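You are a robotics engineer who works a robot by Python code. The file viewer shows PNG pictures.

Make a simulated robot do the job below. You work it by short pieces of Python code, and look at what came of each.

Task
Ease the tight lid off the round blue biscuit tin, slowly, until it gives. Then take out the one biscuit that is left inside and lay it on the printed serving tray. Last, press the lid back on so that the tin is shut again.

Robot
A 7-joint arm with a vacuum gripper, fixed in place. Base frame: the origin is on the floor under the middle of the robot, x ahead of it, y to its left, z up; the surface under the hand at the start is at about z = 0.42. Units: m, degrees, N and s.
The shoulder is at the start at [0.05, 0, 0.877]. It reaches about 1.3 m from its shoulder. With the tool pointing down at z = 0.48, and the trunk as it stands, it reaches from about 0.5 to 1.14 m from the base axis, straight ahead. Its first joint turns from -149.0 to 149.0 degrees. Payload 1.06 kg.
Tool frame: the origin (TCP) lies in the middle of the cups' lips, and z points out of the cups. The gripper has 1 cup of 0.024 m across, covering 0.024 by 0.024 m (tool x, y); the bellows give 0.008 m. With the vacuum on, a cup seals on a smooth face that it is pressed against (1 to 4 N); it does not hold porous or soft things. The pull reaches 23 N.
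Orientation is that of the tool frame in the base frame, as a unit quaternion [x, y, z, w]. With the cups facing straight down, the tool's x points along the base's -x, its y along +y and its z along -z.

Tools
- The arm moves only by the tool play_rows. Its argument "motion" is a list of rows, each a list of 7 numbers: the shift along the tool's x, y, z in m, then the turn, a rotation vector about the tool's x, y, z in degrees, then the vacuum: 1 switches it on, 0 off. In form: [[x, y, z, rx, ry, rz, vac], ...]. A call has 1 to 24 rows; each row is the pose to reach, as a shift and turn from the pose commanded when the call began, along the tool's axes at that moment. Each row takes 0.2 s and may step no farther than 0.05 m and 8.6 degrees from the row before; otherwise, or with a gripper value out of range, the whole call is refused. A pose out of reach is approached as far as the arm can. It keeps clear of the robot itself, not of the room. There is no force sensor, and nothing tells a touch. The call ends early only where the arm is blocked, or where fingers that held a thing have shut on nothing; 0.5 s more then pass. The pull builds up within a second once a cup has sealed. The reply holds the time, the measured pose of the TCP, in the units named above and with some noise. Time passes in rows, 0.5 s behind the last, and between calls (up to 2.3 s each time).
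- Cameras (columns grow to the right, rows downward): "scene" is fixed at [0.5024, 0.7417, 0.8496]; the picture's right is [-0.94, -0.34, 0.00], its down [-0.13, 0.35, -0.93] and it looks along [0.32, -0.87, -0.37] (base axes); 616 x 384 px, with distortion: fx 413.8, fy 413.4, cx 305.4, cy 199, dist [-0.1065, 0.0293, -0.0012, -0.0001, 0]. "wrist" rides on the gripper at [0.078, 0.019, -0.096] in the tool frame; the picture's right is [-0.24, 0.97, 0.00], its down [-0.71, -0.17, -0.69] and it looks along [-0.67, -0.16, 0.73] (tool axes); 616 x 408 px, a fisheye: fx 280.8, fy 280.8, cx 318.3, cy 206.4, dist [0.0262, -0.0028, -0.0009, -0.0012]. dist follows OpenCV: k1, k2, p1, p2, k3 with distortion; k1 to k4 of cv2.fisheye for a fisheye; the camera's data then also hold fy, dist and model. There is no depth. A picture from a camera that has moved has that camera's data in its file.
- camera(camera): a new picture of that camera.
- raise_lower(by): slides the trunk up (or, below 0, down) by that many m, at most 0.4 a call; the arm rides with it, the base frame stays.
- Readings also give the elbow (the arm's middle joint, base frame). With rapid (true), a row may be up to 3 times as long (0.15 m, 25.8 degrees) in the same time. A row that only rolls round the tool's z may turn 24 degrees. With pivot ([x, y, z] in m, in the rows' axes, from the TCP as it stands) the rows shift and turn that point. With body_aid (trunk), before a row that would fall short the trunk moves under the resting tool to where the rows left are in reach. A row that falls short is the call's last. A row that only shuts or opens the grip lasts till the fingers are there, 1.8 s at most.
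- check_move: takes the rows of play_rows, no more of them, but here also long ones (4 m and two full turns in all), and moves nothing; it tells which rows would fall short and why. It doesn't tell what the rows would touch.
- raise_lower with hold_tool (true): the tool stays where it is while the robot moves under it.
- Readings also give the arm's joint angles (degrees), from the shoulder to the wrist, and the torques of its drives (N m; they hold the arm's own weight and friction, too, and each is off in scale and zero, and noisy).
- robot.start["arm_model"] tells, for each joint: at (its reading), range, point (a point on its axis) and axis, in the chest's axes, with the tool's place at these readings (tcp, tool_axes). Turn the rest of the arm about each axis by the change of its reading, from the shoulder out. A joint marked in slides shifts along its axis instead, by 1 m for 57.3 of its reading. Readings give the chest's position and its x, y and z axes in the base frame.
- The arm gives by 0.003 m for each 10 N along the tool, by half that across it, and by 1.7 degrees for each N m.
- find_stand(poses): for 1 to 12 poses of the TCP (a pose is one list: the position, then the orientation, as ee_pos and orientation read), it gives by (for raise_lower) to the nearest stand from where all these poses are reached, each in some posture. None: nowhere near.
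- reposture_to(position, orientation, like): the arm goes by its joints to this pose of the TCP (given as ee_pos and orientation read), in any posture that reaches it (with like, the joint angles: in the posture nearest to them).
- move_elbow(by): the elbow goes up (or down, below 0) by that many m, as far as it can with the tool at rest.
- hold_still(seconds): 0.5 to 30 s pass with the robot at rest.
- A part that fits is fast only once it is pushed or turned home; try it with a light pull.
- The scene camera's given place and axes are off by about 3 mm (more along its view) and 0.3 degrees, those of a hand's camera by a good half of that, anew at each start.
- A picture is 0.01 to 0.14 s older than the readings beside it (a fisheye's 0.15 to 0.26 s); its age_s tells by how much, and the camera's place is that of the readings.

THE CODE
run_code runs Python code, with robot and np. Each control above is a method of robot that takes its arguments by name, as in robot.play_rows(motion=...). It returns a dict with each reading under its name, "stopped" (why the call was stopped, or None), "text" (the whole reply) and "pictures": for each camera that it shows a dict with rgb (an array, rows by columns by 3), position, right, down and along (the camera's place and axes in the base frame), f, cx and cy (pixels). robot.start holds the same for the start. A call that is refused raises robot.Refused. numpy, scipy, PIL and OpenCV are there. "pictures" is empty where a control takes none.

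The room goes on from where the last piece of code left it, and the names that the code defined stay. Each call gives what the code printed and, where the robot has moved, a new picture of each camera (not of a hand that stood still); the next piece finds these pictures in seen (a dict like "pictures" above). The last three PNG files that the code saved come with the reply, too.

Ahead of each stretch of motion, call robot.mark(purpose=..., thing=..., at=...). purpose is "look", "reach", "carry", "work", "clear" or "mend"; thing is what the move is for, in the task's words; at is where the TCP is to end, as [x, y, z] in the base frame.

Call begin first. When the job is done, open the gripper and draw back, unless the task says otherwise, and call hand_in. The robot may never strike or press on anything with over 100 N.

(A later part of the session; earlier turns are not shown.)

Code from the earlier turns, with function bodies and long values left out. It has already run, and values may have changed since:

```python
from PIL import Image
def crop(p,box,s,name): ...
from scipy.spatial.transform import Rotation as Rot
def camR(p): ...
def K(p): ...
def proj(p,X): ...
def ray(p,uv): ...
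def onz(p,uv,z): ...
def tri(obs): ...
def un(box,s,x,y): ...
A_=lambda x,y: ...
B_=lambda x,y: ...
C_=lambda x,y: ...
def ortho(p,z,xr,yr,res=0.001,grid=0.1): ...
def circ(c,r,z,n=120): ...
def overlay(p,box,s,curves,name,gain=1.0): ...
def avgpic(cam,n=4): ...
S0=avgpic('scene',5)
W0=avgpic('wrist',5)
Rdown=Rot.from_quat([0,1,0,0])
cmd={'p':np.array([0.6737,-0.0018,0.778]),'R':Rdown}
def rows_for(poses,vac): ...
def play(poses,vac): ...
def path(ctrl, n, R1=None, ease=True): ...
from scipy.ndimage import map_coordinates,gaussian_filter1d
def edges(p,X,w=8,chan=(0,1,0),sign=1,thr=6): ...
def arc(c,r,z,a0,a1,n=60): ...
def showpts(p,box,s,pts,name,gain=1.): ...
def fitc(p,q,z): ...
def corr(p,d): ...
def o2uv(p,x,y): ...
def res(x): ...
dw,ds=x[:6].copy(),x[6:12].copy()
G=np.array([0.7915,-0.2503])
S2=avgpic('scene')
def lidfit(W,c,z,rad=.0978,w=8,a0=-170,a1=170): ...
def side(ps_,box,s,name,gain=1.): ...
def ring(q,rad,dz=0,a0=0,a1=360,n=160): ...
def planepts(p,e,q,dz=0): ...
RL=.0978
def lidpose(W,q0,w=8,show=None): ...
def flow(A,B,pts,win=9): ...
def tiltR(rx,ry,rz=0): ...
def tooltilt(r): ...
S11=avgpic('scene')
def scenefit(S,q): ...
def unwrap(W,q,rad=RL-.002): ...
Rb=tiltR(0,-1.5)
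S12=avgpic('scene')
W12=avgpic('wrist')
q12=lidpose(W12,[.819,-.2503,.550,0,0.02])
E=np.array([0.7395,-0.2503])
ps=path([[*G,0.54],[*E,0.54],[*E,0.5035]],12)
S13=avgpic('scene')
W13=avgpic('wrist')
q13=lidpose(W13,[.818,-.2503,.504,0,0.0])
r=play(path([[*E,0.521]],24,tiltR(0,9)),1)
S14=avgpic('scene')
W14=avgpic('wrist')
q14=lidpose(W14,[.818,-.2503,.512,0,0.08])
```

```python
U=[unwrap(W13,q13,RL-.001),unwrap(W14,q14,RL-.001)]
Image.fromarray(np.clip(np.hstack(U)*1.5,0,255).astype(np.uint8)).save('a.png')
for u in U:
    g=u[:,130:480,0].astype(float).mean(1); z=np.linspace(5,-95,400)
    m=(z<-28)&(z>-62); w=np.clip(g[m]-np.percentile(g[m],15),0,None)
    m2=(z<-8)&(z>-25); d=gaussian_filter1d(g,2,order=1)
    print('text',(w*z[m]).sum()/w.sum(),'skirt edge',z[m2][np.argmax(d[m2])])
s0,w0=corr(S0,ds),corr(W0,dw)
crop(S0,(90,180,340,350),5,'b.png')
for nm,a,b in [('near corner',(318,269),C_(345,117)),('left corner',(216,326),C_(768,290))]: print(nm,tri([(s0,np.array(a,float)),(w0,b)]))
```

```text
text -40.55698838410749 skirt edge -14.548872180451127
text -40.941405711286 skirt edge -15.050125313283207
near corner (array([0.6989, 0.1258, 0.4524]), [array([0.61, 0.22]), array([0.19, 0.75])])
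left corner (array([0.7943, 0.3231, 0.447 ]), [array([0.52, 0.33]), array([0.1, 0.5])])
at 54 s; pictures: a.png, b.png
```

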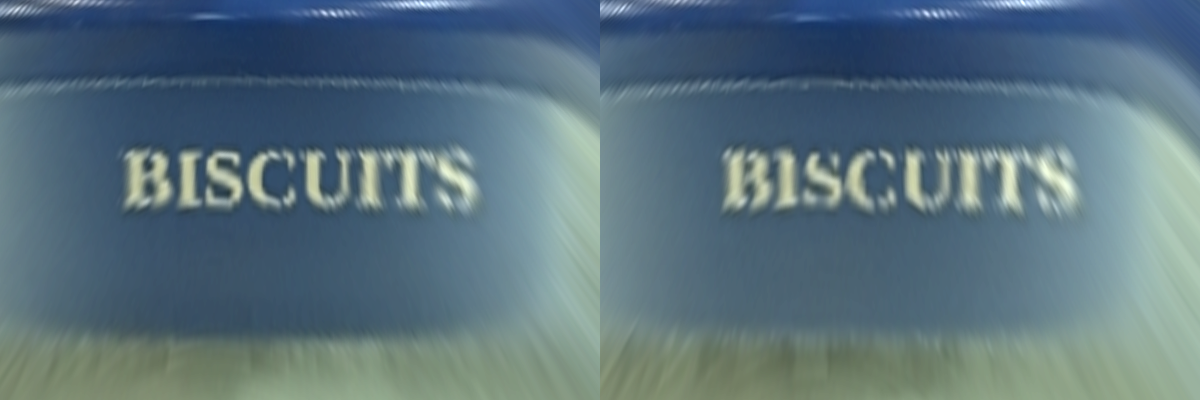

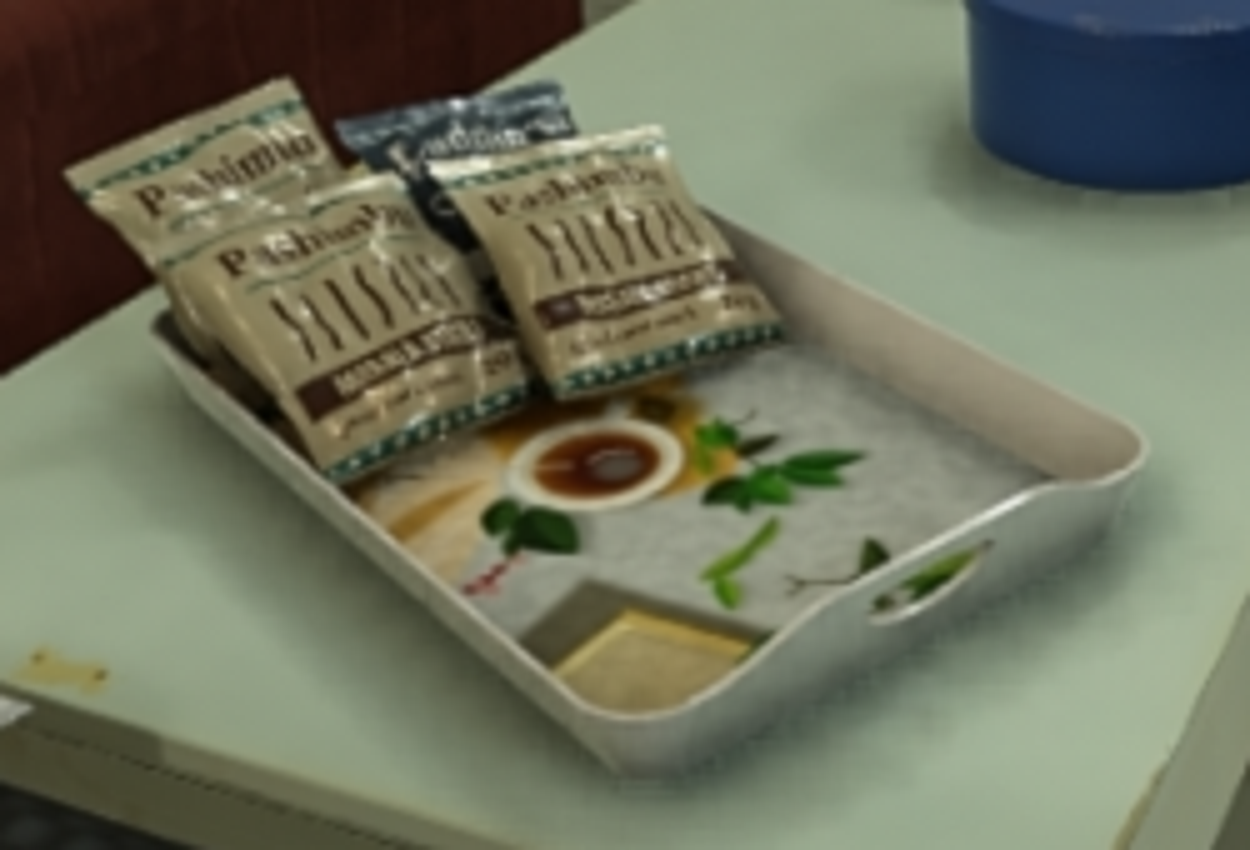

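```python
robot.mark(purpose="work",thing="tight lid of the round blue biscuit tin",at=[*E,0.495])
ps=path([[*E,0.506]],8,Rdown)+[(np.array([*E,z]),Rdown) for z in(.503,.499,.496,.495)]
r=play(ps,1); print(r['text'])
Sa=avgpic('scene',2);Wa=avgpic('wrist',2)
cc=np.array([.8177,-.2500])
def tw(a,z):
    d=Rot.from_rotvec([0,0,a],degrees=True).apply([*(E-cc),0]); return (np.array([cc[0]+d[0],cc[1]+d[1],z]),tiltR(0,0,a))
if r['stopped'] is None:
    robot.mark(purpose="work",thing="tight lid of the round blue biscuit tin",at=[*E,0.518])
    ps=[tw(a,.495) for a in(1,2.5,4,5,5.5,4.5,3,1.5,0,-1.5)]+[tw(a,z) for a,z in zip(np.linspace(-1.5,0,14),np.r_[.498,.501,.504,np.linspace(.506,.518,11)])]
    r=play(ps,1); print(r['text'])
S15=avgpic('scene');W15=avgpic('wrist')
q15=lidpose(W15,[.818,-.2503,.508,0,0.06])
side([Sa,S15],(275,125,385,230),7,'a.png',1.6)
side([Wa,W15],(190,60,500,260),3,'b.png',1.4)
```

```text
cmd [ 0.7395 -0.2503  0.495 ] ee [0.7403, -0.2501, 0.5035] [0.001, 1.0, 0.0, -0.002] tq [0.32, -9.54, -1.5, 1.75, -0.46, -0.04, 0.04] stopped None t 56.6
time_s: 56.6
ee_pos: [0.7403, -0.2501, 0.5035]
orientation: [0.001, 1.0, 0.0, -0.002]
joint angles: [20.0, 76.1, 7.9, 8.1, -0.1, -76.4, -19.8]
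joint torques: [0.32, -9.54, -1.5, 1.75, -0.46, -0.04, 0.04]
elbow: [0.6493, -0.2158, 0.7203]
joints allow a turn about the tool's z of: [190.0, -150.0]
trunk travel left (down, up): [-0.372, 0.338]
chest position: [-0.0006, 0.0007, 0.8765]
chest axes: [[1.0, 0.0002, 0.0013], [-0.0002, 1.0, -0.0005], [-0.0013, 0.0005, 1.0]]
cmd [ 0.7395 -0.2503  0.518 ] ee [0.739, -0.2504, 0.5161] [0.0, 1.0, 0.0, -0.002] tq [-0.06, 6.42, -5.79, -2.21, -0.23, 0.09, 0.16] stopped None t 61.9
time_s: 61.9
ee_pos: [0.739, -0.2504, 0.5161]
orientation: [0.0, 1.0, 0.0, -0.002]
joint angles: [20.0, 77.2, 7.7, 7.9, 0.0, -77.4, -20.0]
joint torques: [-0.06, 6.42, -5.79, -2.21, -0.23, 0.09, 0.16]
elbow: [0.6474, -0.2173, 0.7297]
joints allow a turn about the tool's z of: [190.0, -150.0]
trunk travel left (down, up): [-0.372, 0.338]
chest position: [-0.0005, 0.0, 0.8777]
chest axes: [[1.0, 0.0, -0.0002], [0.0, 1.0, 0.0], [0.0002, 0.0, 1.0]]
lid [ 0.8164 -0.2498  0.5115] tilt [-0.055   4.6552] res 9.42277838972827e-05 132
at 62 s; pictures: scene, wrist, a.png, b.png
```

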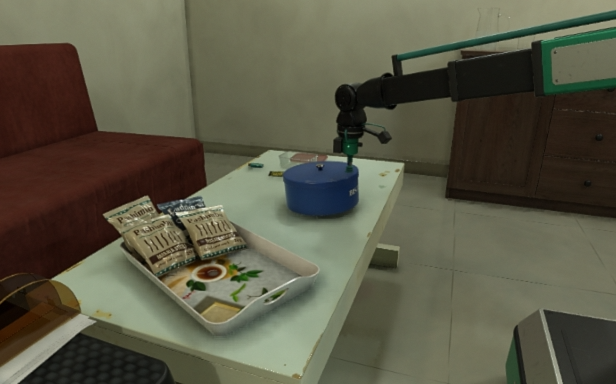

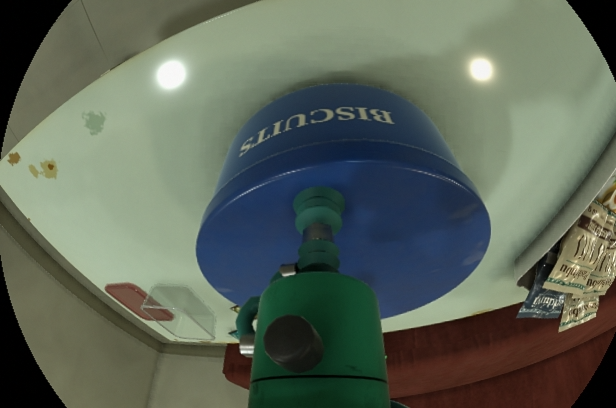

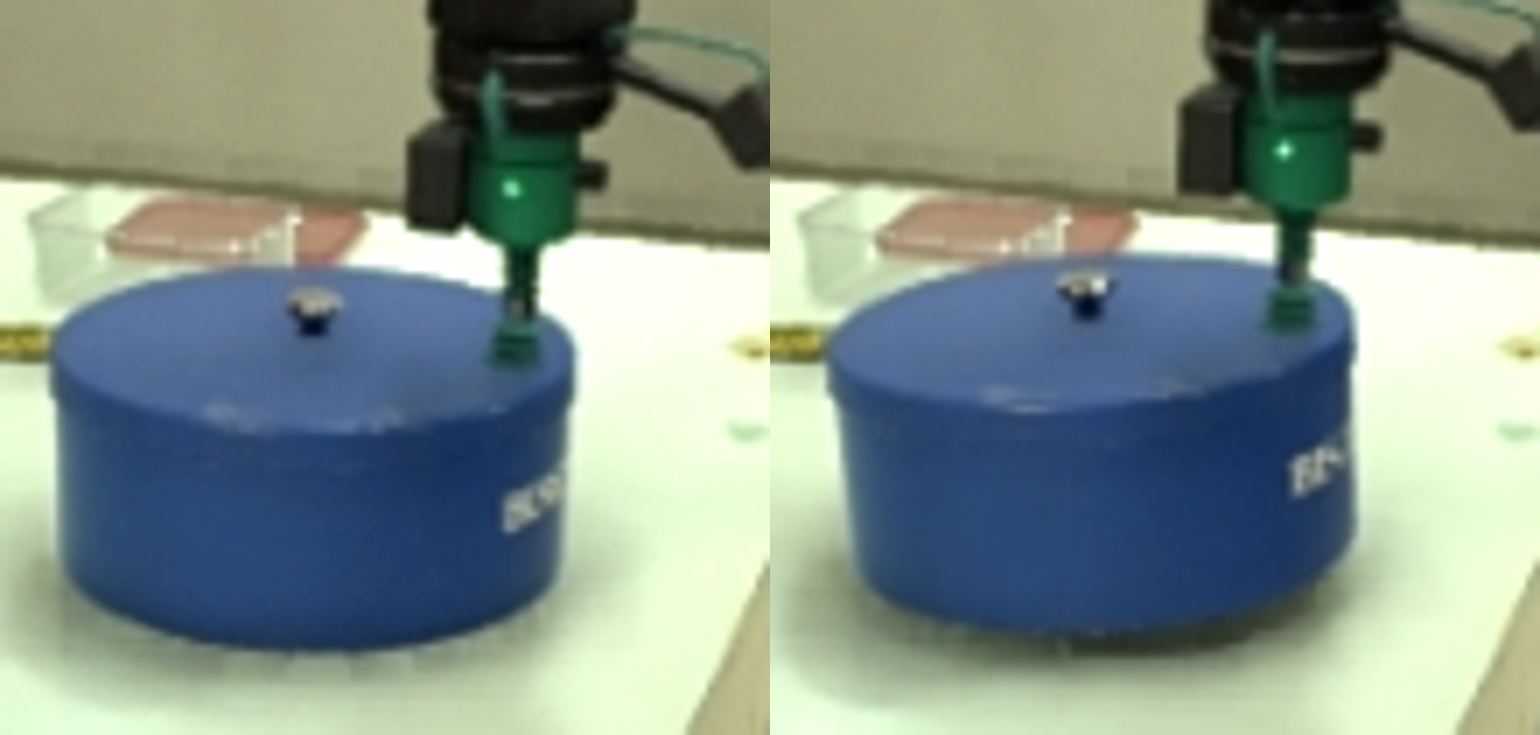

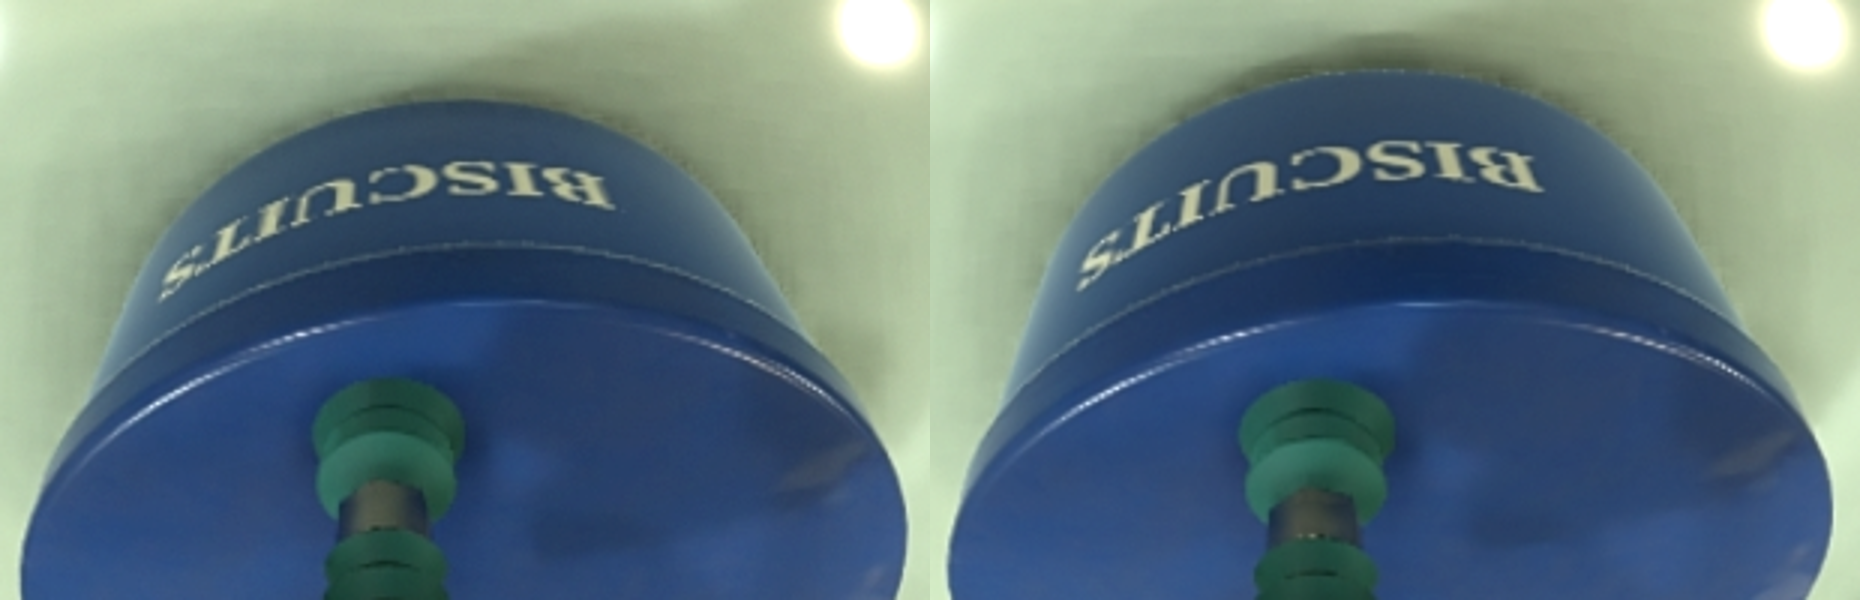

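```python
robot.mark(purpose="mend",thing="round blue biscuit tin, set flat again",at=[.7412,E[1],0.5035])
ps=path([[.7412,E[1],0.5035]],7,Rdown)
r=play(ps+[ps[-1]],[1]*7+[0])
S16=avgpic('scene',2);W16=avgpic('wrist',2)
q16=lidpose(W16,[.818,-.2503,.504,0,0.0])
G=np.array([q16[0]-.0255,q16[1]]);print(G)
assert abs(G[0]-.793)<.004 and abs(G[1]+.25)<.004
robot.mark(purpose="reach",thing="lid of the round blue biscuit tin",at=[*G,0.504])
ps=path([[.7412,E[1],0.545],[*G,0.545],[*G,0.504]],12)
r=play(ps,[0]*9+[1]*3); print(r['text'])
S17=avgpic('scene');W17=avgpic('wrist')
q17=lidpose(W17,[.818,-.2503,.504,0,0.0])
side([S2,S17],(275,125,385,230),7,'a.png',1.6)
```

```text
cmd [ 0.7412 -0.2503  0.5035] ee [0.7417, -0.2502, 0.5039] [-0.001, 1.0, -0.001, -0.002] tq [-0.81, 20.01, -7.59, -4.03, -0.19, 0.24, 0.09] stopped None t 64.0
lid [ 0.8201 -0.2489  0.5023] tilt [ 0.1116 -0.083 ] res 7.500958242542821e-05 133
[ 0.7946 -0.2489]
cmd [ 0.7946 -0.2489  0.504 ] ee [0.7933, -0.2484, 0.5084] [-0.001, 1.0, -0.001, -0.002] tq [-0.64, -2.26, -1.98, 1.03, -0.07, 0.2, 0.02] stopped None t 66.7
time_s: 66.7
ee_pos: [0.7933, -0.2484, 0.5084]
orientation: [-0.001, 1.0, -0.001, -0.002]
joint angles: [18.5, 77.3, 9.2, 9.4, -0.1, -77.4, -18.5]
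joint torques: [-0.64, -2.26, -1.98, 1.03, -0.07, 0.2, 0.02]
elbow: [0.7011, -0.2175, 0.7212]
joints allow a turn about the tool's z of: [190.0, -150.0]
trunk travel left (down, up): [-0.372, 0.338]
chest position: [-0.0002, 0.0007, 0.8764]
chest axes: [[1.0, -0.0002, 0.0006], [0.0002, 1.0, -0.0002], [-0.0006, 0.0002, 1.0]]
lid [ 0.8216 -0.2503  0.5022] tilt [0.1249 0.1137] res 6.480494815305077e-05 142
at 67 s; pictures: scene, wrist, a.png
```

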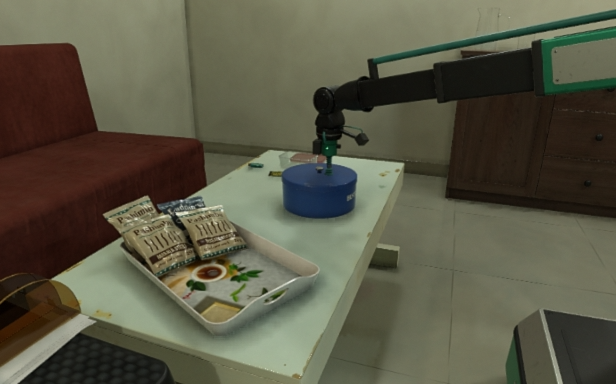

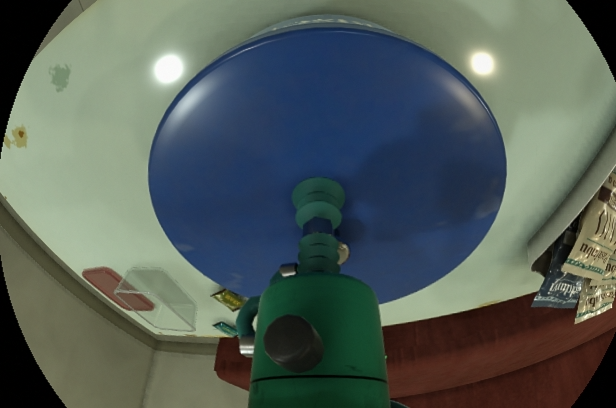

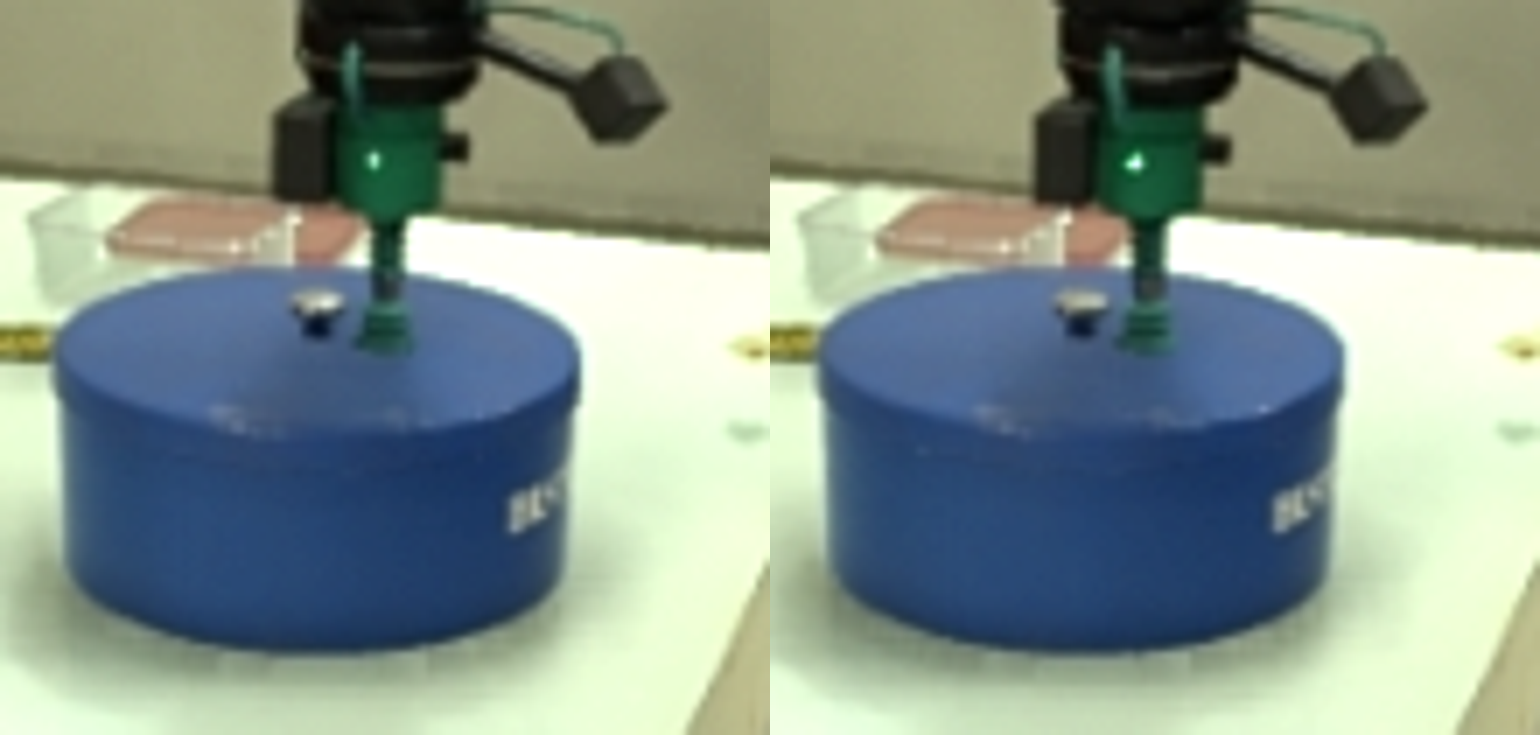

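```python
robot.mark(purpose="work",thing="tight lid of the round blue biscuit tin",at=[*G,0.5468])
r=play([(np.array([*G,z]),Rdown) for z in(0.500,0.497,0.497,0.5468)],1); print(r['text'])
S18=avgpic('scene');W18=avgpic('wrist')
q18=lidpose(W18,[.821,-.2503,.540,0,0.02])
side([S17,S18],(275,115,365,230),8,'a.png',1.6)
print(scenefit(S17,q17),scenefit(S18,q18))
```

```text
cmd [ 0.7946 -0.2489  0.5468] ee [0.7957, -0.2486, 0.5454] [-0.001, 1.0, 0.0, -0.005] tq [-0.28, 8.4, -5.05, -1.91, -0.26, 0.05, 0.08] stopped None t 68.0
time_s: 68.0
ee_pos: [0.7957, -0.2486, 0.5454]
orientation: [-0.001, 1.0, 0.0, -0.005]
joint angles: [18.4, 80.1, 9.0, 9.2, -0.2, -80.5, -18.5]
joint torques: [-0.28, 8.4, -5.05, -1.91, -0.26, 0.05, 0.08]
elbow: [0.7021, -0.2165, 0.755]
joints allow a turn about the tool's z of: [190.0, -150.0]
trunk travel left (down, up): [-0.372, 0.338]
chest position: [0.0005, -0.0005, 0.8766]
chest axes: [[1.0, 0.0002, -0.0006], [-0.0002, 1.0, 0.0002], [0.0006, -0.0002, 1.0]]
lid [ 0.8201 -0.2489  0.5437] tilt [0.0664 2.3817] res 6.91324283229322e-05 145
(array([  1.43, -85.97,  87.4 ,  44.81, 160.93]), 50, 50) (array([ -0.43, -87.13,  86.7 ,  43.56, 158.49]), 51, 37)
at 68 s; pictures: scene, wrist, a.png
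```

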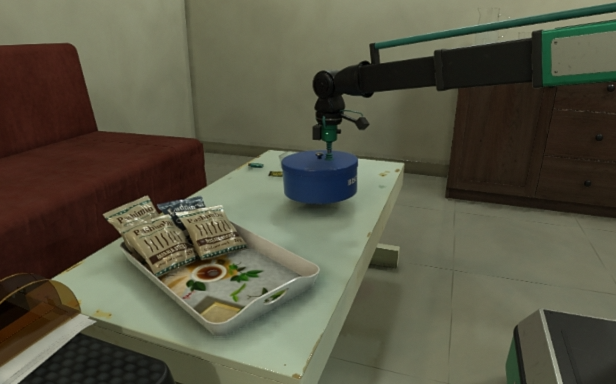

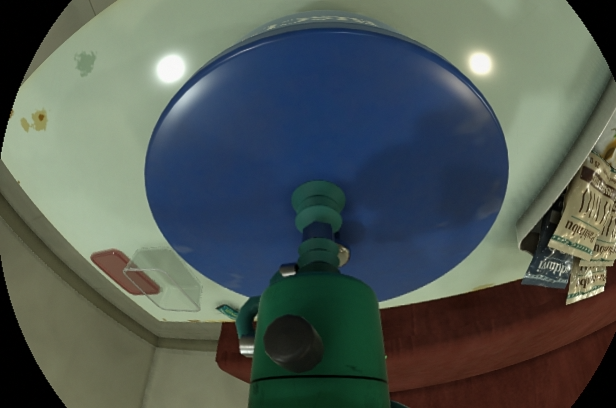

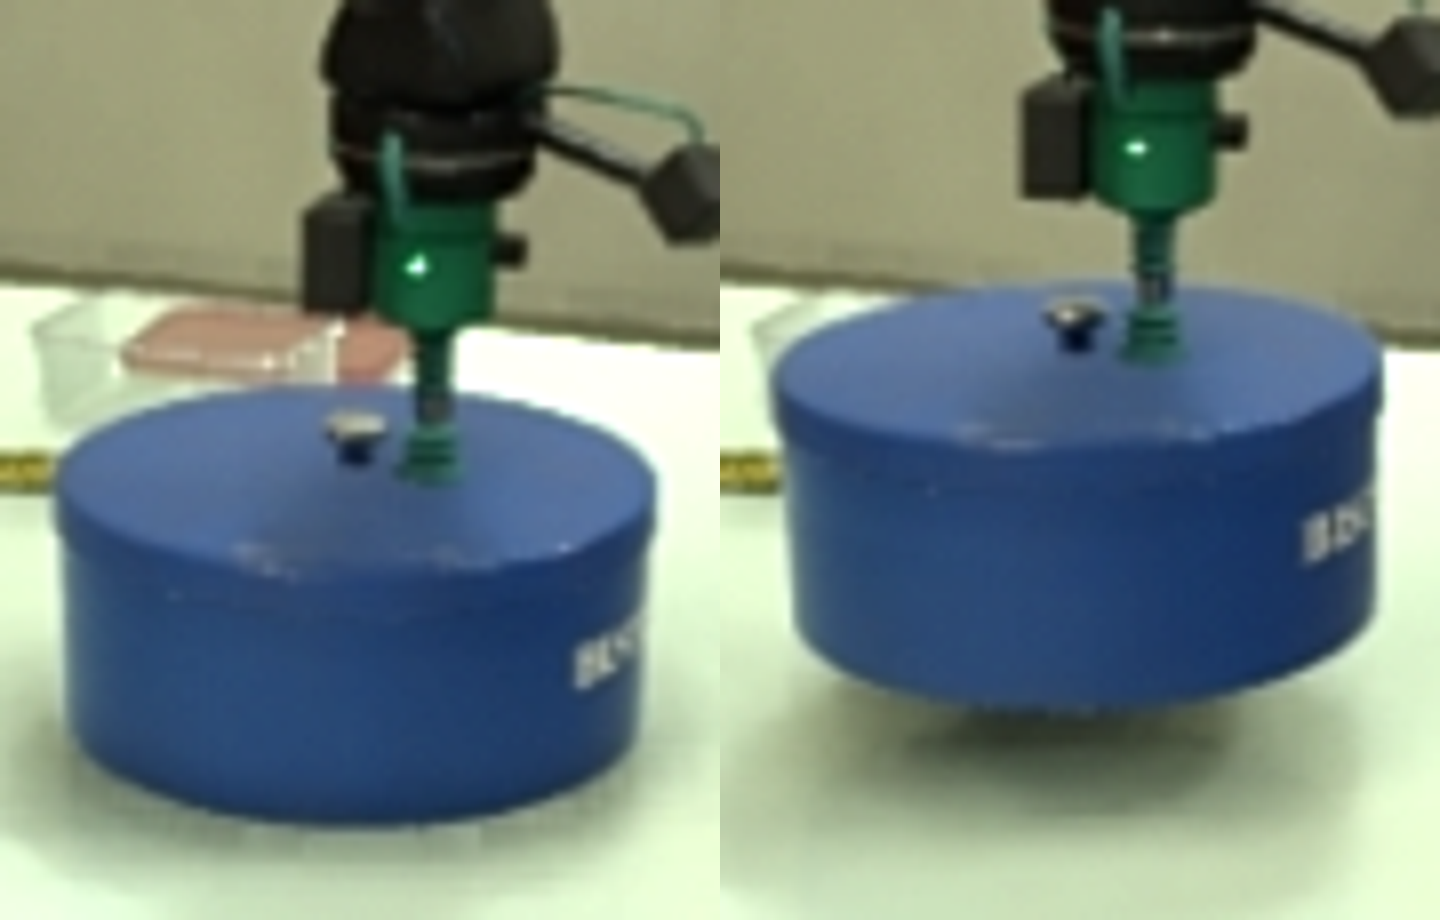

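```python
robot.mark(purpose="work",thing="tight lid of the round blue biscuit tin",at=[*G,0.515])
r=play(path([[*G,0.515]],8,tiltR(0,-2.5)),1)
r=robot.hold_still(seconds=30); print(r['text'])
S19=avgpic('scene');W19=avgpic('wrist')
q19=lidpose(W19,[.821,-.2503,.513,0,0.01])
side([S17,S19],(275,115,365,230),8,'a.png',1.6)
print(scenefit(S19,q19))
```

```text
cmd [ 0.7946 -0.2489  0.515 ] ee [0.7936, -0.2489, 0.5141] [-0.001, 1.0, 0.0, 0.021] tq [-0.37, 8.61, -4.38, -1.32, -0.16, 0.33, -0.02] stopped None t 70.0
time_s: 100.0
ee_pos: [0.7935, -0.2489, 0.514]
orientation: [-0.001, 1.0, 0.0, 0.021]
joint angles: [18.7, 77.7, 8.9, 9.1, 0.7, -75.5, -18.9]
joint torques: [-0.69, 8.38, -4.53, -1.33, -0.18, 0.14, 0.02]
elbow: [0.692, -0.2165, 0.7303]
trunk travel left (down, up): [-0.372, 0.338]
chest position: [0.0002, -0.0005, 0.8768]
chest axes: [[1.0, 0.0, -0.0003], [0.0, 1.0, 0.0001], [0.0003, -0.0001, 1.0]]
lid [ 0.8193 -0.249   0.5071] tilt [0.0495 0.8803] res 5.300375441502636e-05 143
(array([  0.82, -86.91,  87.72,  44.06, 159.44]), 51, 50)
at 100 s; pictures: scene, wrist, a.png
```

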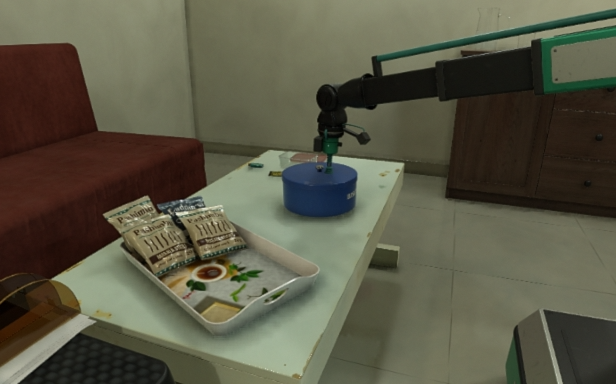

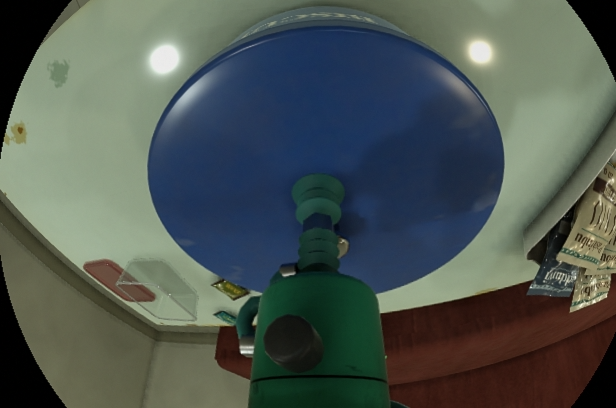

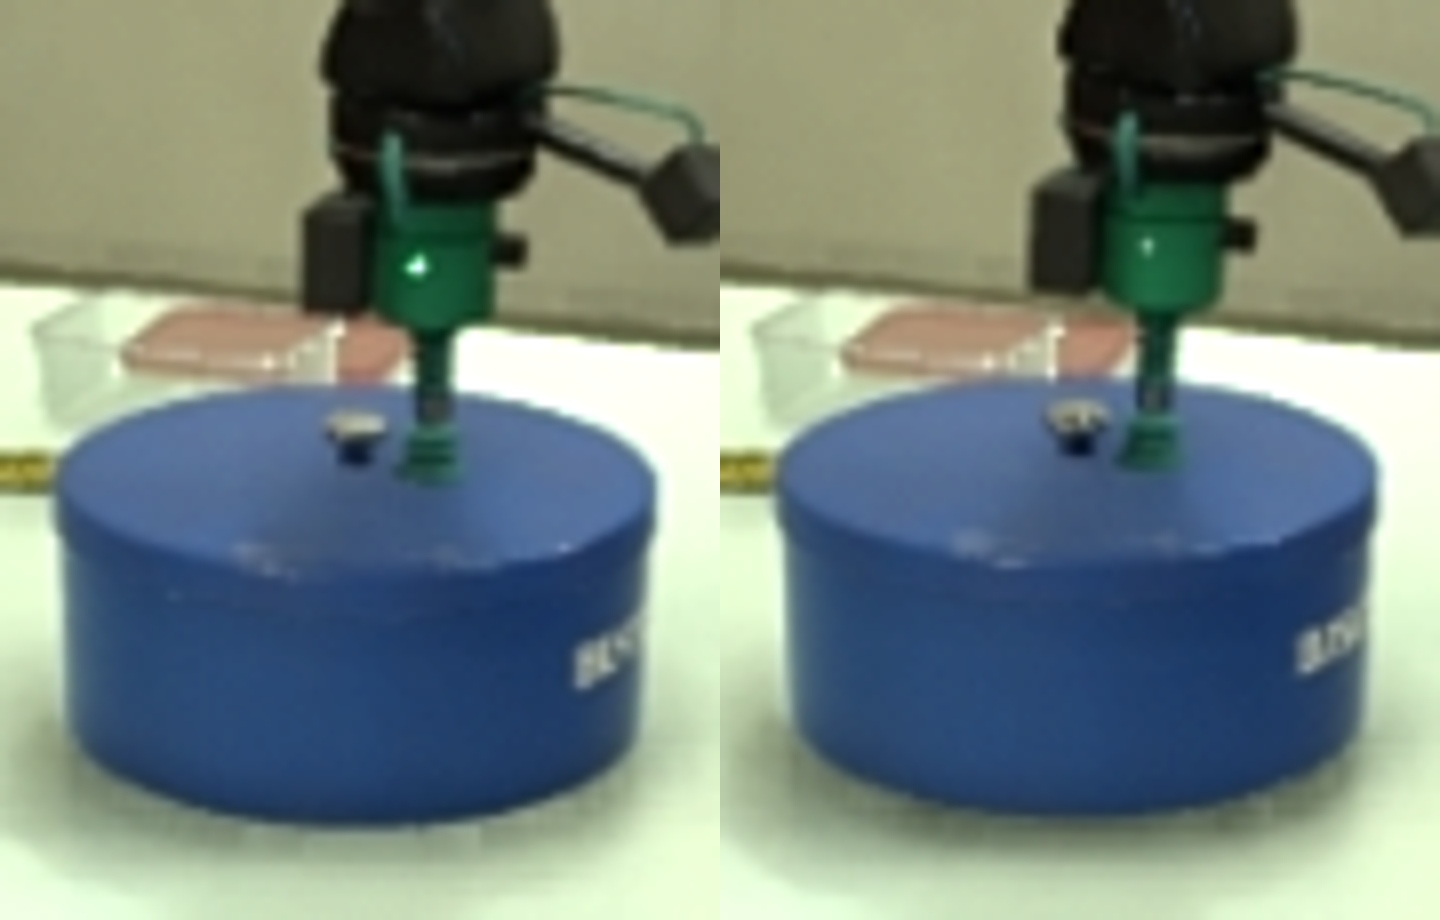

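```python
def playr(poses,vac):
    r=robot.play_rows(motion=rows_for(poses,vac),rapid=True)
    cmd['p']=np.array(poses[-1][0],float);cmd['R']=poses[-1][1]
    print('cmd',cmd['p'],'stopped',r['stopped']);print(r['text'])
    return r
robot.mark(purpose="work",thing="tight lid of the round blue biscuit tin",at=[*G,0.56])
r=playr([(np.array([*G,z]),Rdown) for z in(0.510,0.504,0.499,0.498,0.498,0.6475,0.625,0.595,0.57,0.56)],1)
S20=avgpic('scene');W20=avgpic('wrist')
side([S17,S20],(275,105,365,230),8,'a.png',1.6)
q20=lidpose(W20,[.821,-.2503,.553,0,0.05],w=12)
```

```text
cmd [ 0.7946 -0.2489  0.56  ] stopped None
time_s: 102.6
ee_pos: [0.7955, -0.2484, 0.5585]
orientation: [0.0, 1.0, -0.001, -0.001]
joint angles: [18.4, 81.0, 9.0, 9.1, -0.1, -81.0, -18.5]
joint torques: [-0.03, 8.78, -5.15, -2.84, -0.2, -0.1, 0.0]
elbow: [0.7012, -0.2191, 0.7676]
joints allow a turn about the tool's z of: [190.0, -150.0]
trunk travel left (down, up): [-0.372, 0.338]
chest position: [0.0002, -0.0005, 0.8768]
chest axes: [[1.0, 0.0, -0.0003], [0.0, 1.0, 0.0001], [0.0003, -0.0001, 1.0]]
lid [ 0.8201 -0.2489  0.5531] tilt [0.1526 5.1973] res 7.33275589897206e-05 144
at 103 s; pictures: scene, wrist, a.png
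```

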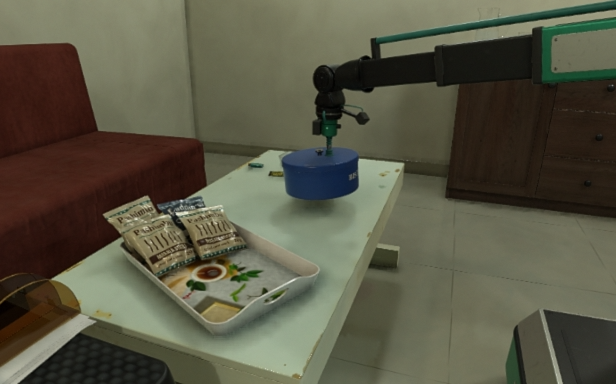

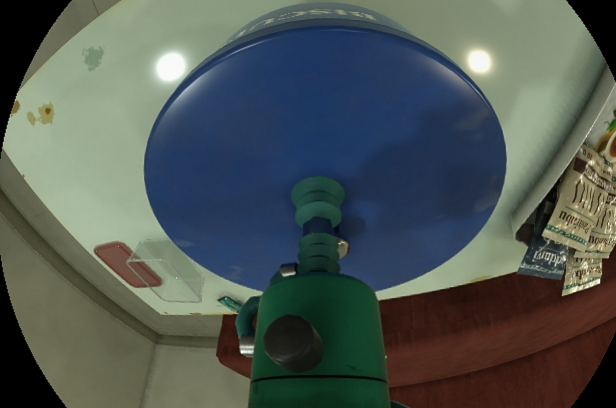

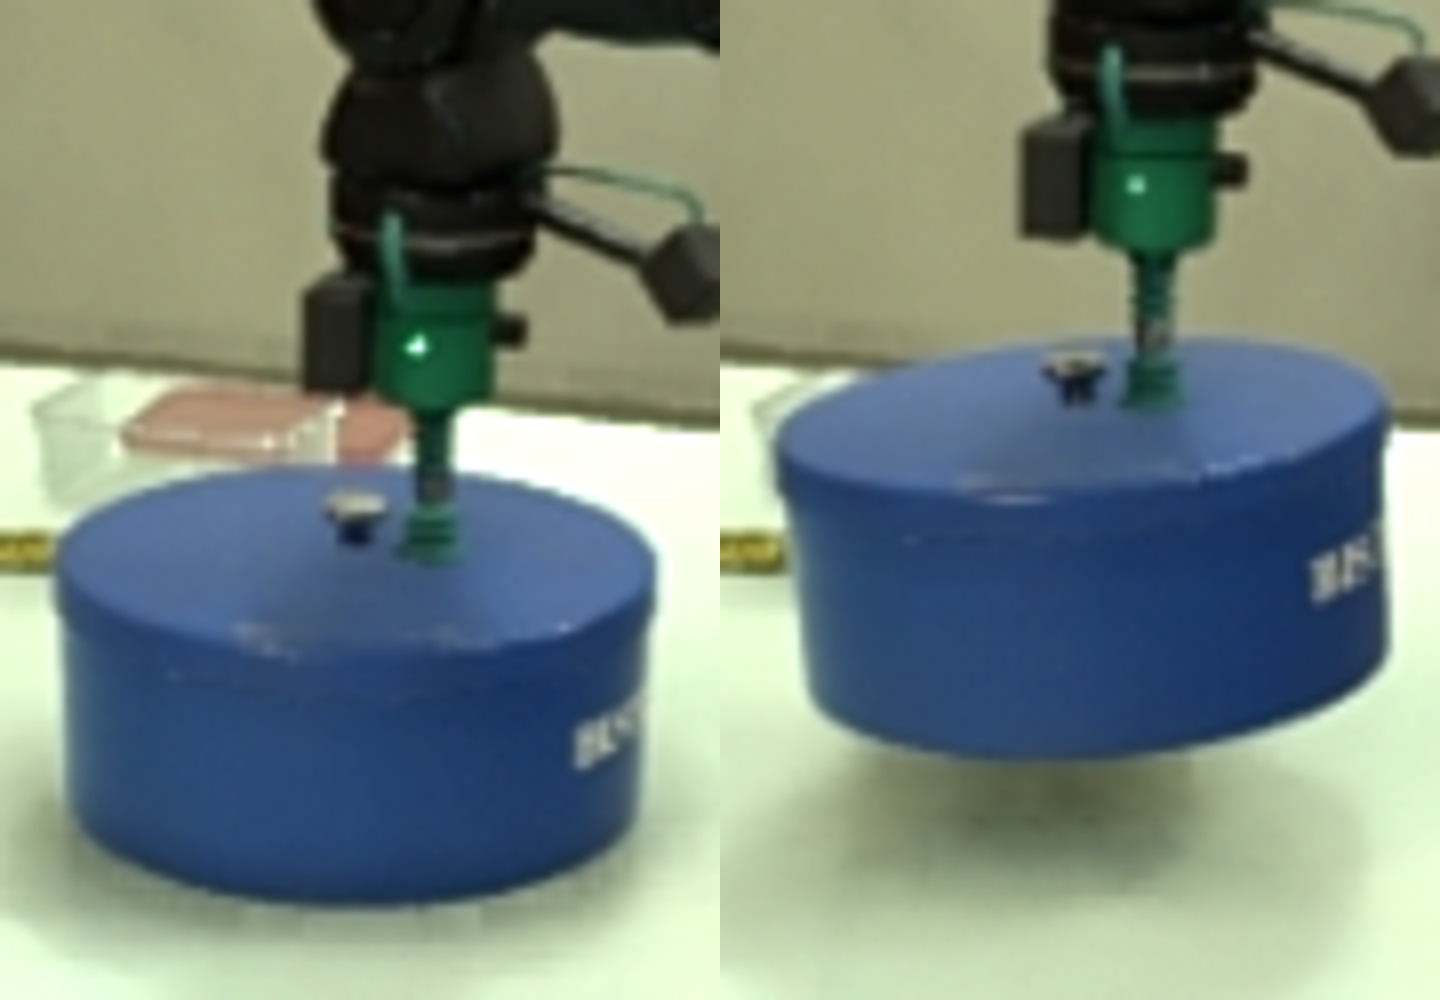

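```python
print(scenefit(S20,q20))
w20=corr(W20,dw)
rimW=[C_(*q) for q in[(300,160),(270,250),(232,352),(190,480),(150,590),(105,715)]]
rimS=[un((90,180),5,*q) for q in[(710,208),(800,252),(900,302),(1000,352),(1100,402)]]
for z in(.446,.450,.454,.458):
    a=onz(w0,rimW,z);b=onz(s0,rimS,z)
    fa=np.polyfit(a[:,0],a[:,1],1);fb=np.polyfit(b[:,0],b[:,1],1);print(z,fa[0],fb[0],np.polyval(fa,.86),np.polyval(fb,.86))
Image.fromarray(ortho(w0,0.452,(0.62,1.15),(-0.2,0.38),.0006,.05)).save('a.png')
Image.fromarray(ortho(w20,0.452,(0.62,1.15),(-0.2,0.38),.0006,.05)).save('b.png')
```

```text
(array([ -0.41, -87.01,  86.6 ,  43.77, 158.51]), 51, 50)
0.446 -0.4782424868398769 -0.460373434124501 0.037467780588726296 0.029166032004677656
0.45 -0.4782424868398763 -0.46037343412450027 0.03608301481806797 0.03457350688933325
0.454 -0.47824248683987586 -0.46037343412450044 0.03469824904740976 0.039980981773988344
0.458 -0.47824248683987614 -0.46037343412450016 0.03331348327675171 0.04538845665864366
at 103 s; pictures: a.png, b.png
```

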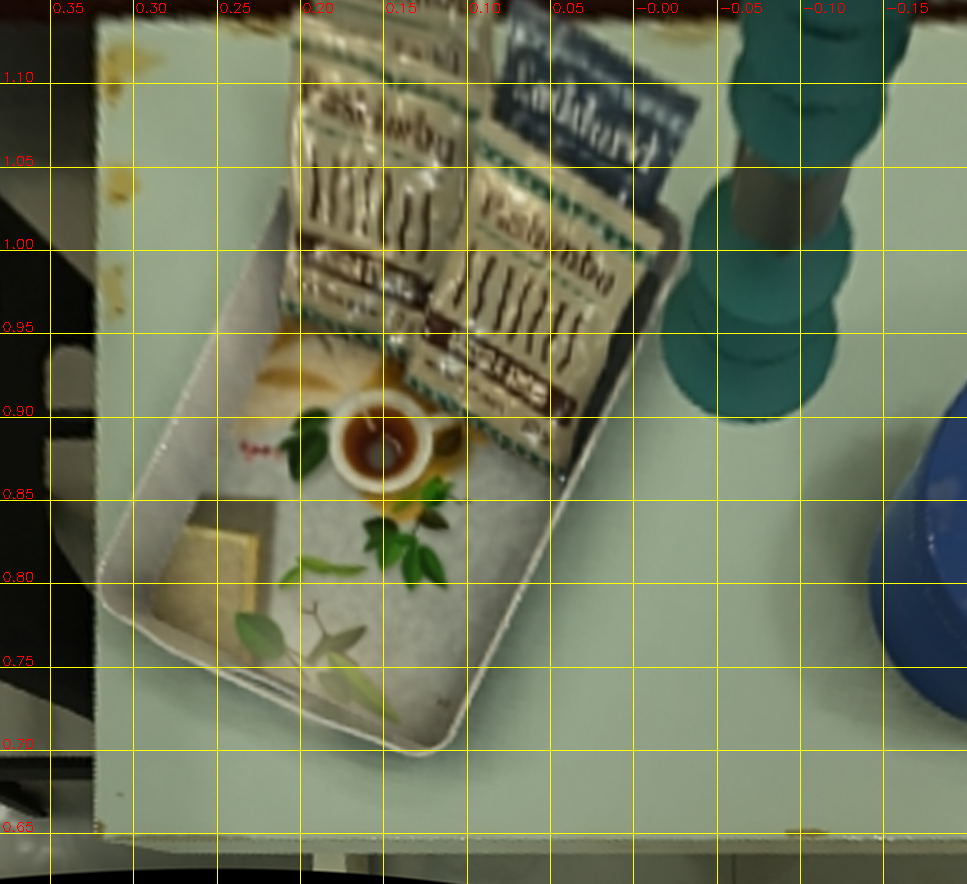

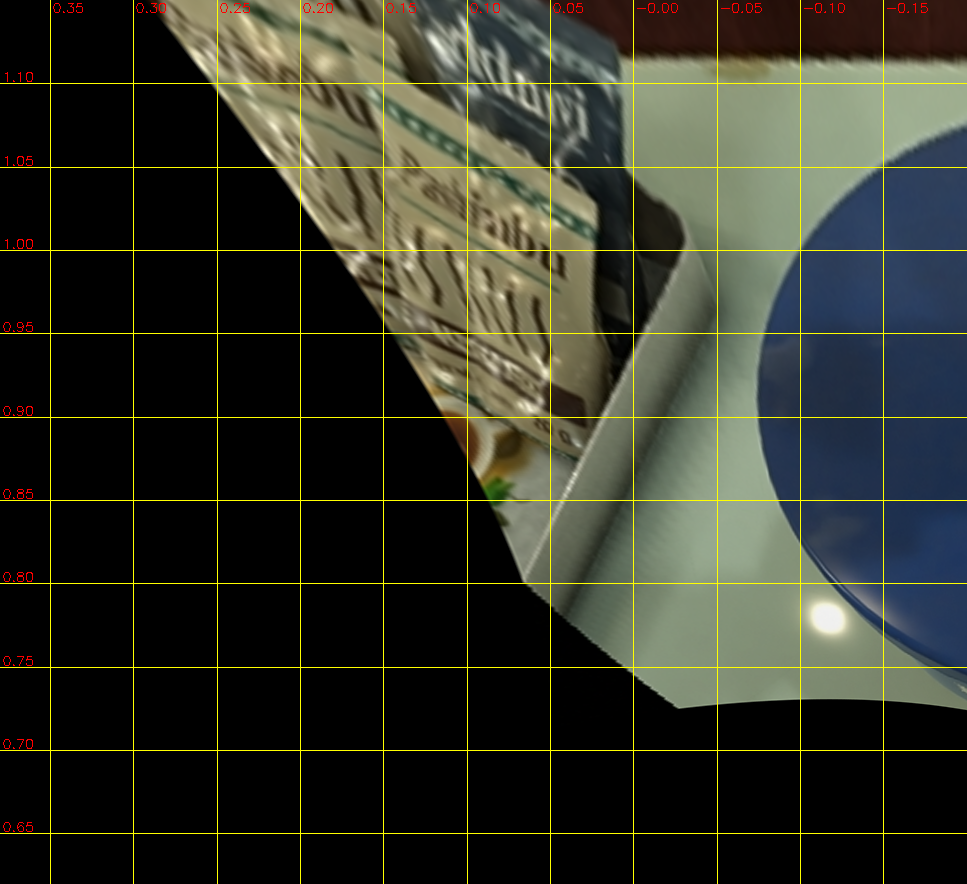

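```python
T0=np.array([.7922,-.0560])
robot.mark(purpose="carry",thing="round blue biscuit tin, to brace it at the tray's rim",at=[*T0,0.5075])
ps=path([[*T0,0.56],[*T0,0.545],[*T0,0.5075]],16,Rdown)
r=play(ps+[ps[-1]],[1]*16+[0]); print(r['text'])
S21=avgpic('scene',2);W21=avgpic('wrist',2)
q21=lidpose(W21,[.818,-.056,.504,0,0.0],w=6)
m=np.array([.425,.905]); E=q21[:2]+.079*m; print(E,'gap',(np.array([.86,.0345])-q21[:2])@m-.0965)
assert np.linalg.norm(E-[.8513,.0155])<.005
robot.mark(purpose="reach",thing="rim of the tin's lid",at=[*E,0.5035])
ps=path([[*T0,0.562],[*E,0.562],[*E,0.5035]],13)
print([ (np.round(np.linalg.norm(p[:2]-q21[:2]),3),np.round(p[2],3)) for p,_ in ps])
r=play(ps,[0]*10+[1]*3); print(r['text'])
S22=avgpic('scene');W22=avgpic('wrist')
side([S22],(90,130,340,340),5,'a.png',1.3)
```

```text
cmd [ 0.7922 -0.056   0.5075] ee [0.7917, -0.0569, 0.5066] [0.0, 1.0, -0.002, 0.0] tq [-1.18, 21.31, -7.48, -4.38, -0.15, 0.26, 0.1] stopped None t 106.5
time_s: 106.5
ee_pos: [0.7917, -0.0569, 0.5066]
orientation: [0.0, 1.0, -0.002, 0.0]
joint angles: [4.3, 76.7, 8.1, 8.2, -0.2, -76.6, -4.3]
joint torques: [-1.18, 21.31, -7.48, -4.38, -0.15, 0.26, 0.1]
elbow: [0.6945, -0.0474, 0.7228]
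joints allow a turn about the tool's z of: [170.0, -160.0]
trunk travel left (down, up): [-0.372, 0.338]
chest position: [-0.0005, -0.0001, 0.8759]
chest axes: [[1.0, 0.0, 0.0001], [0.0, 1.0, 0.0], [-0.0001, 0.0, 1.0]]
lid [ 0.8182 -0.0565  0.5046] tilt [0.2045 0.0442] res 7.322675819036034e-05 130
[0.8518 0.015 ] gap 0.003575051818512573
[(np.float64(0.026), np.float64(0.51)), (np.float64(0.026), np.float64(0.516)), (np.float64(0.024), np.float64(0.525)), (np.float64(0.021), np.float64(0.535)), (np.float64(0.021), np.float64(0.543)), (np.float64(0.031), np.float64(0.548)), (np.float64(0.045), np.float64(0.547)), (np.float64(0.059), np.float64(0.541)), (np.float64(0.07), np.float64(0.532)), (np.float64(0.076), np.float64(0.521)), (np.float64(0.078), np.float64(0.512)), (np.float64(0.079), np.float64(0.506)), (np.float64(0.079), np.float64(0.503))]
cmd [0.8518 0.015  0.5035] ee [0.852, 0.0143, 0.5071] [-0.001, 1.0, 0.0, -0.003] tq [0.46, -2.67, -2.4, 0.52, -0.48, 0.18, 0.11] stopped None t 109.3
time_s: 109.3
ee_pos: [0.852, 0.0143, 0.5071]
orientation: [-0.001, 1.0, 0.0, -0.003]
joint angles: [-1.1, 77.5, 9.7, 9.9, 0.0, -77.9, 1.1]
joint torques: [0.46, -2.67, -2.4, 0.52, -0.48, 0.18, 0.11]
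elbow: [0.7564, 0.0157, 0.719]
joints allow a turn about the tool's z of: [170.0, -170.0]
trunk travel left (down, up): [-0.372, 0.338]
chest position: [-0.0009, -0.0001, 0.8761]
chest axes: [[1.0, 0.0001, 0.0007], [-0.0001, 1.0, 0.0], [-0.0007, 0.0, 1.0]]
at 109 s; pictures: scene, wrist, a.png
```

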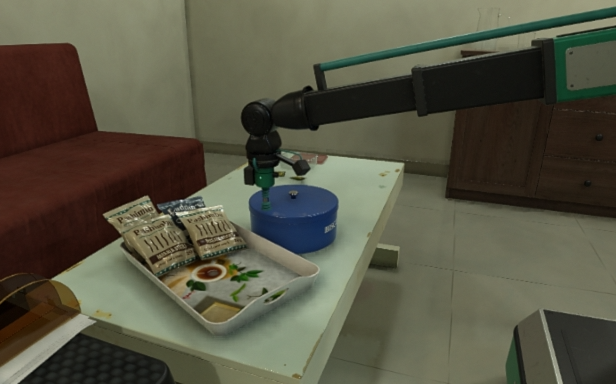

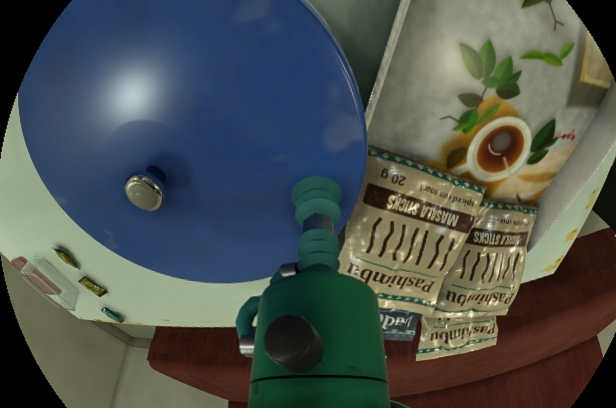

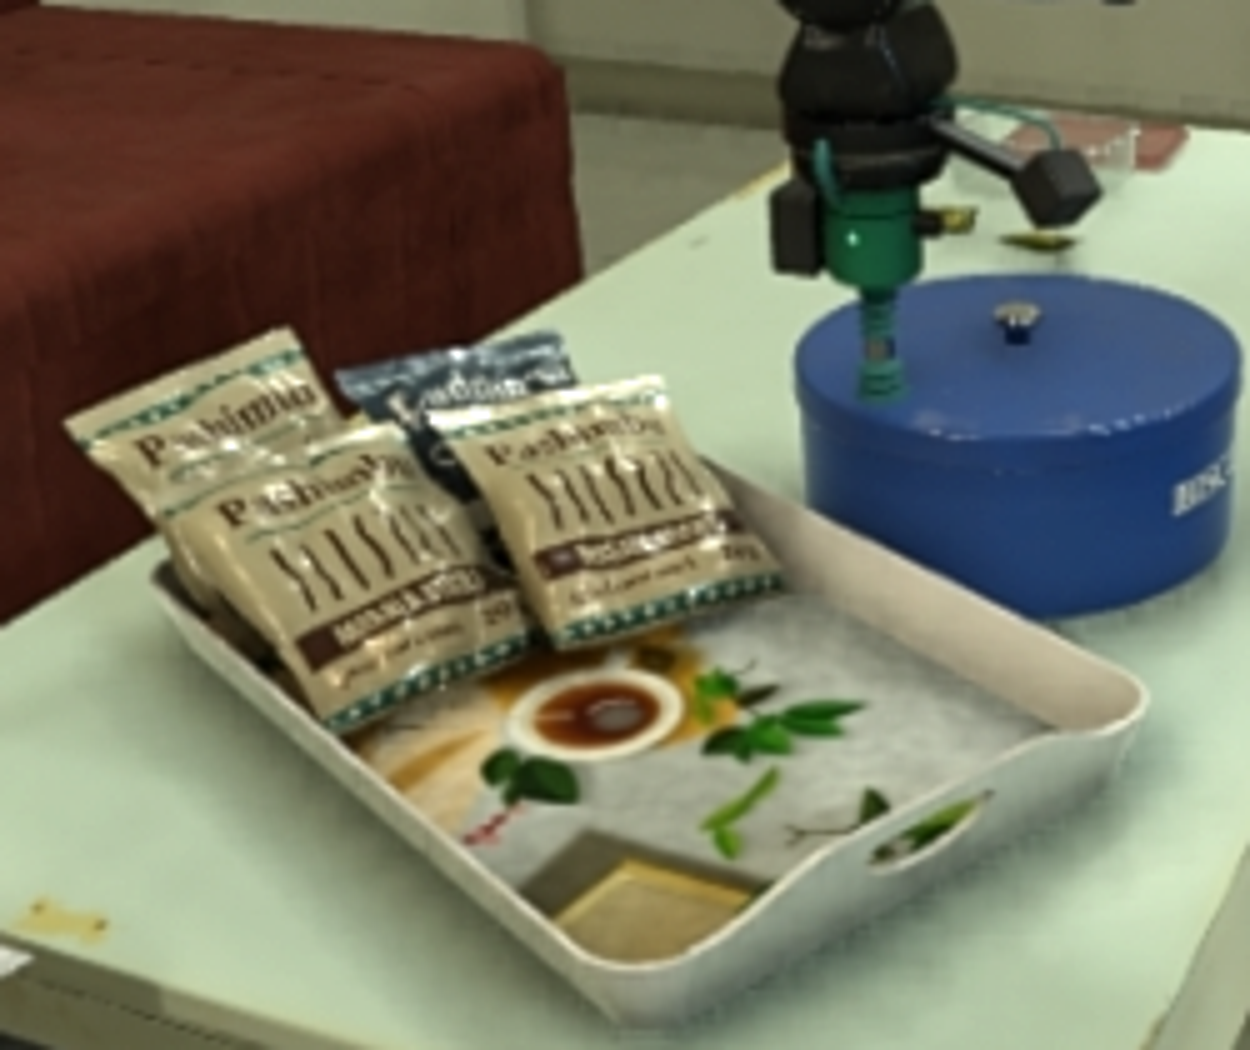

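```python
q22=q21.copy()
def tl(a): return tiltR(.905*a,-.425*a)
robot.mark(purpose="work",thing="tight lid of the round blue biscuit tin",at=[*(E+.007*m),0.521])
ps=[(np.array([*(E+d*m),z]),Rdown) for d,z in[(0,.506),(.0005,.508),(.002,.5085),(.004,.5085)]]
ps+=[(np.array([*(E+(.0045+.0025*s)*m),.5085+.0125*s]),tl(7*s)) for s in np.linspace(0,1,20)]
r=play(ps,1); print(r['text'])
S23=avgpic('scene');W23=avgpic('wrist')
print('tray',flow(S22,S23,[(209,272),(245,276),(216,305),(150,240)],15))
side([S22,S23],(220,140,350,280),6,'a.png',1.4)
```

```text
cmd [0.8548 0.0214 0.521 ] ee [0.8544, 0.0209, 0.5208] [0.0, 0.998, 0.052, 0.024] tq [-1.48, 5.17, -2.07, 0.67, -0.19, 0.44, -0.05] stopped None t 114.6
time_s: 114.6
ee_pos: [0.8544, 0.0209, 0.5208]
orientation: [0.0, 0.998, 0.052, 0.024]
joint angles: [-0.1, 78.3, 9.4, 9.6, 6.2, -75.6, -1.3]
joint torques: [-1.48, 5.17, -2.07, 0.67, -0.19, 0.44, -0.05]
elbow: [0.7451, 0.0002, 0.7321]
joints allow a turn about the tool's z of: [170.0, -170.0]
trunk travel left (down, up): [-0.372, 0.338]
chest position: [-0.0005, -0.0001, 0.8759]
chest axes: [[1.0, -0.0001, 0.0001], [0.0001, 1.0, 0.0], [-0.0001, 0.0, 1.0]]
tray [[-0.3757  0.1803]
 [-0.4556  0.2052]
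 [-0.5727  0.2381]
 [-0.4926  0.1351]]
at 115 s; pictures: scene, wrist, a.png
```

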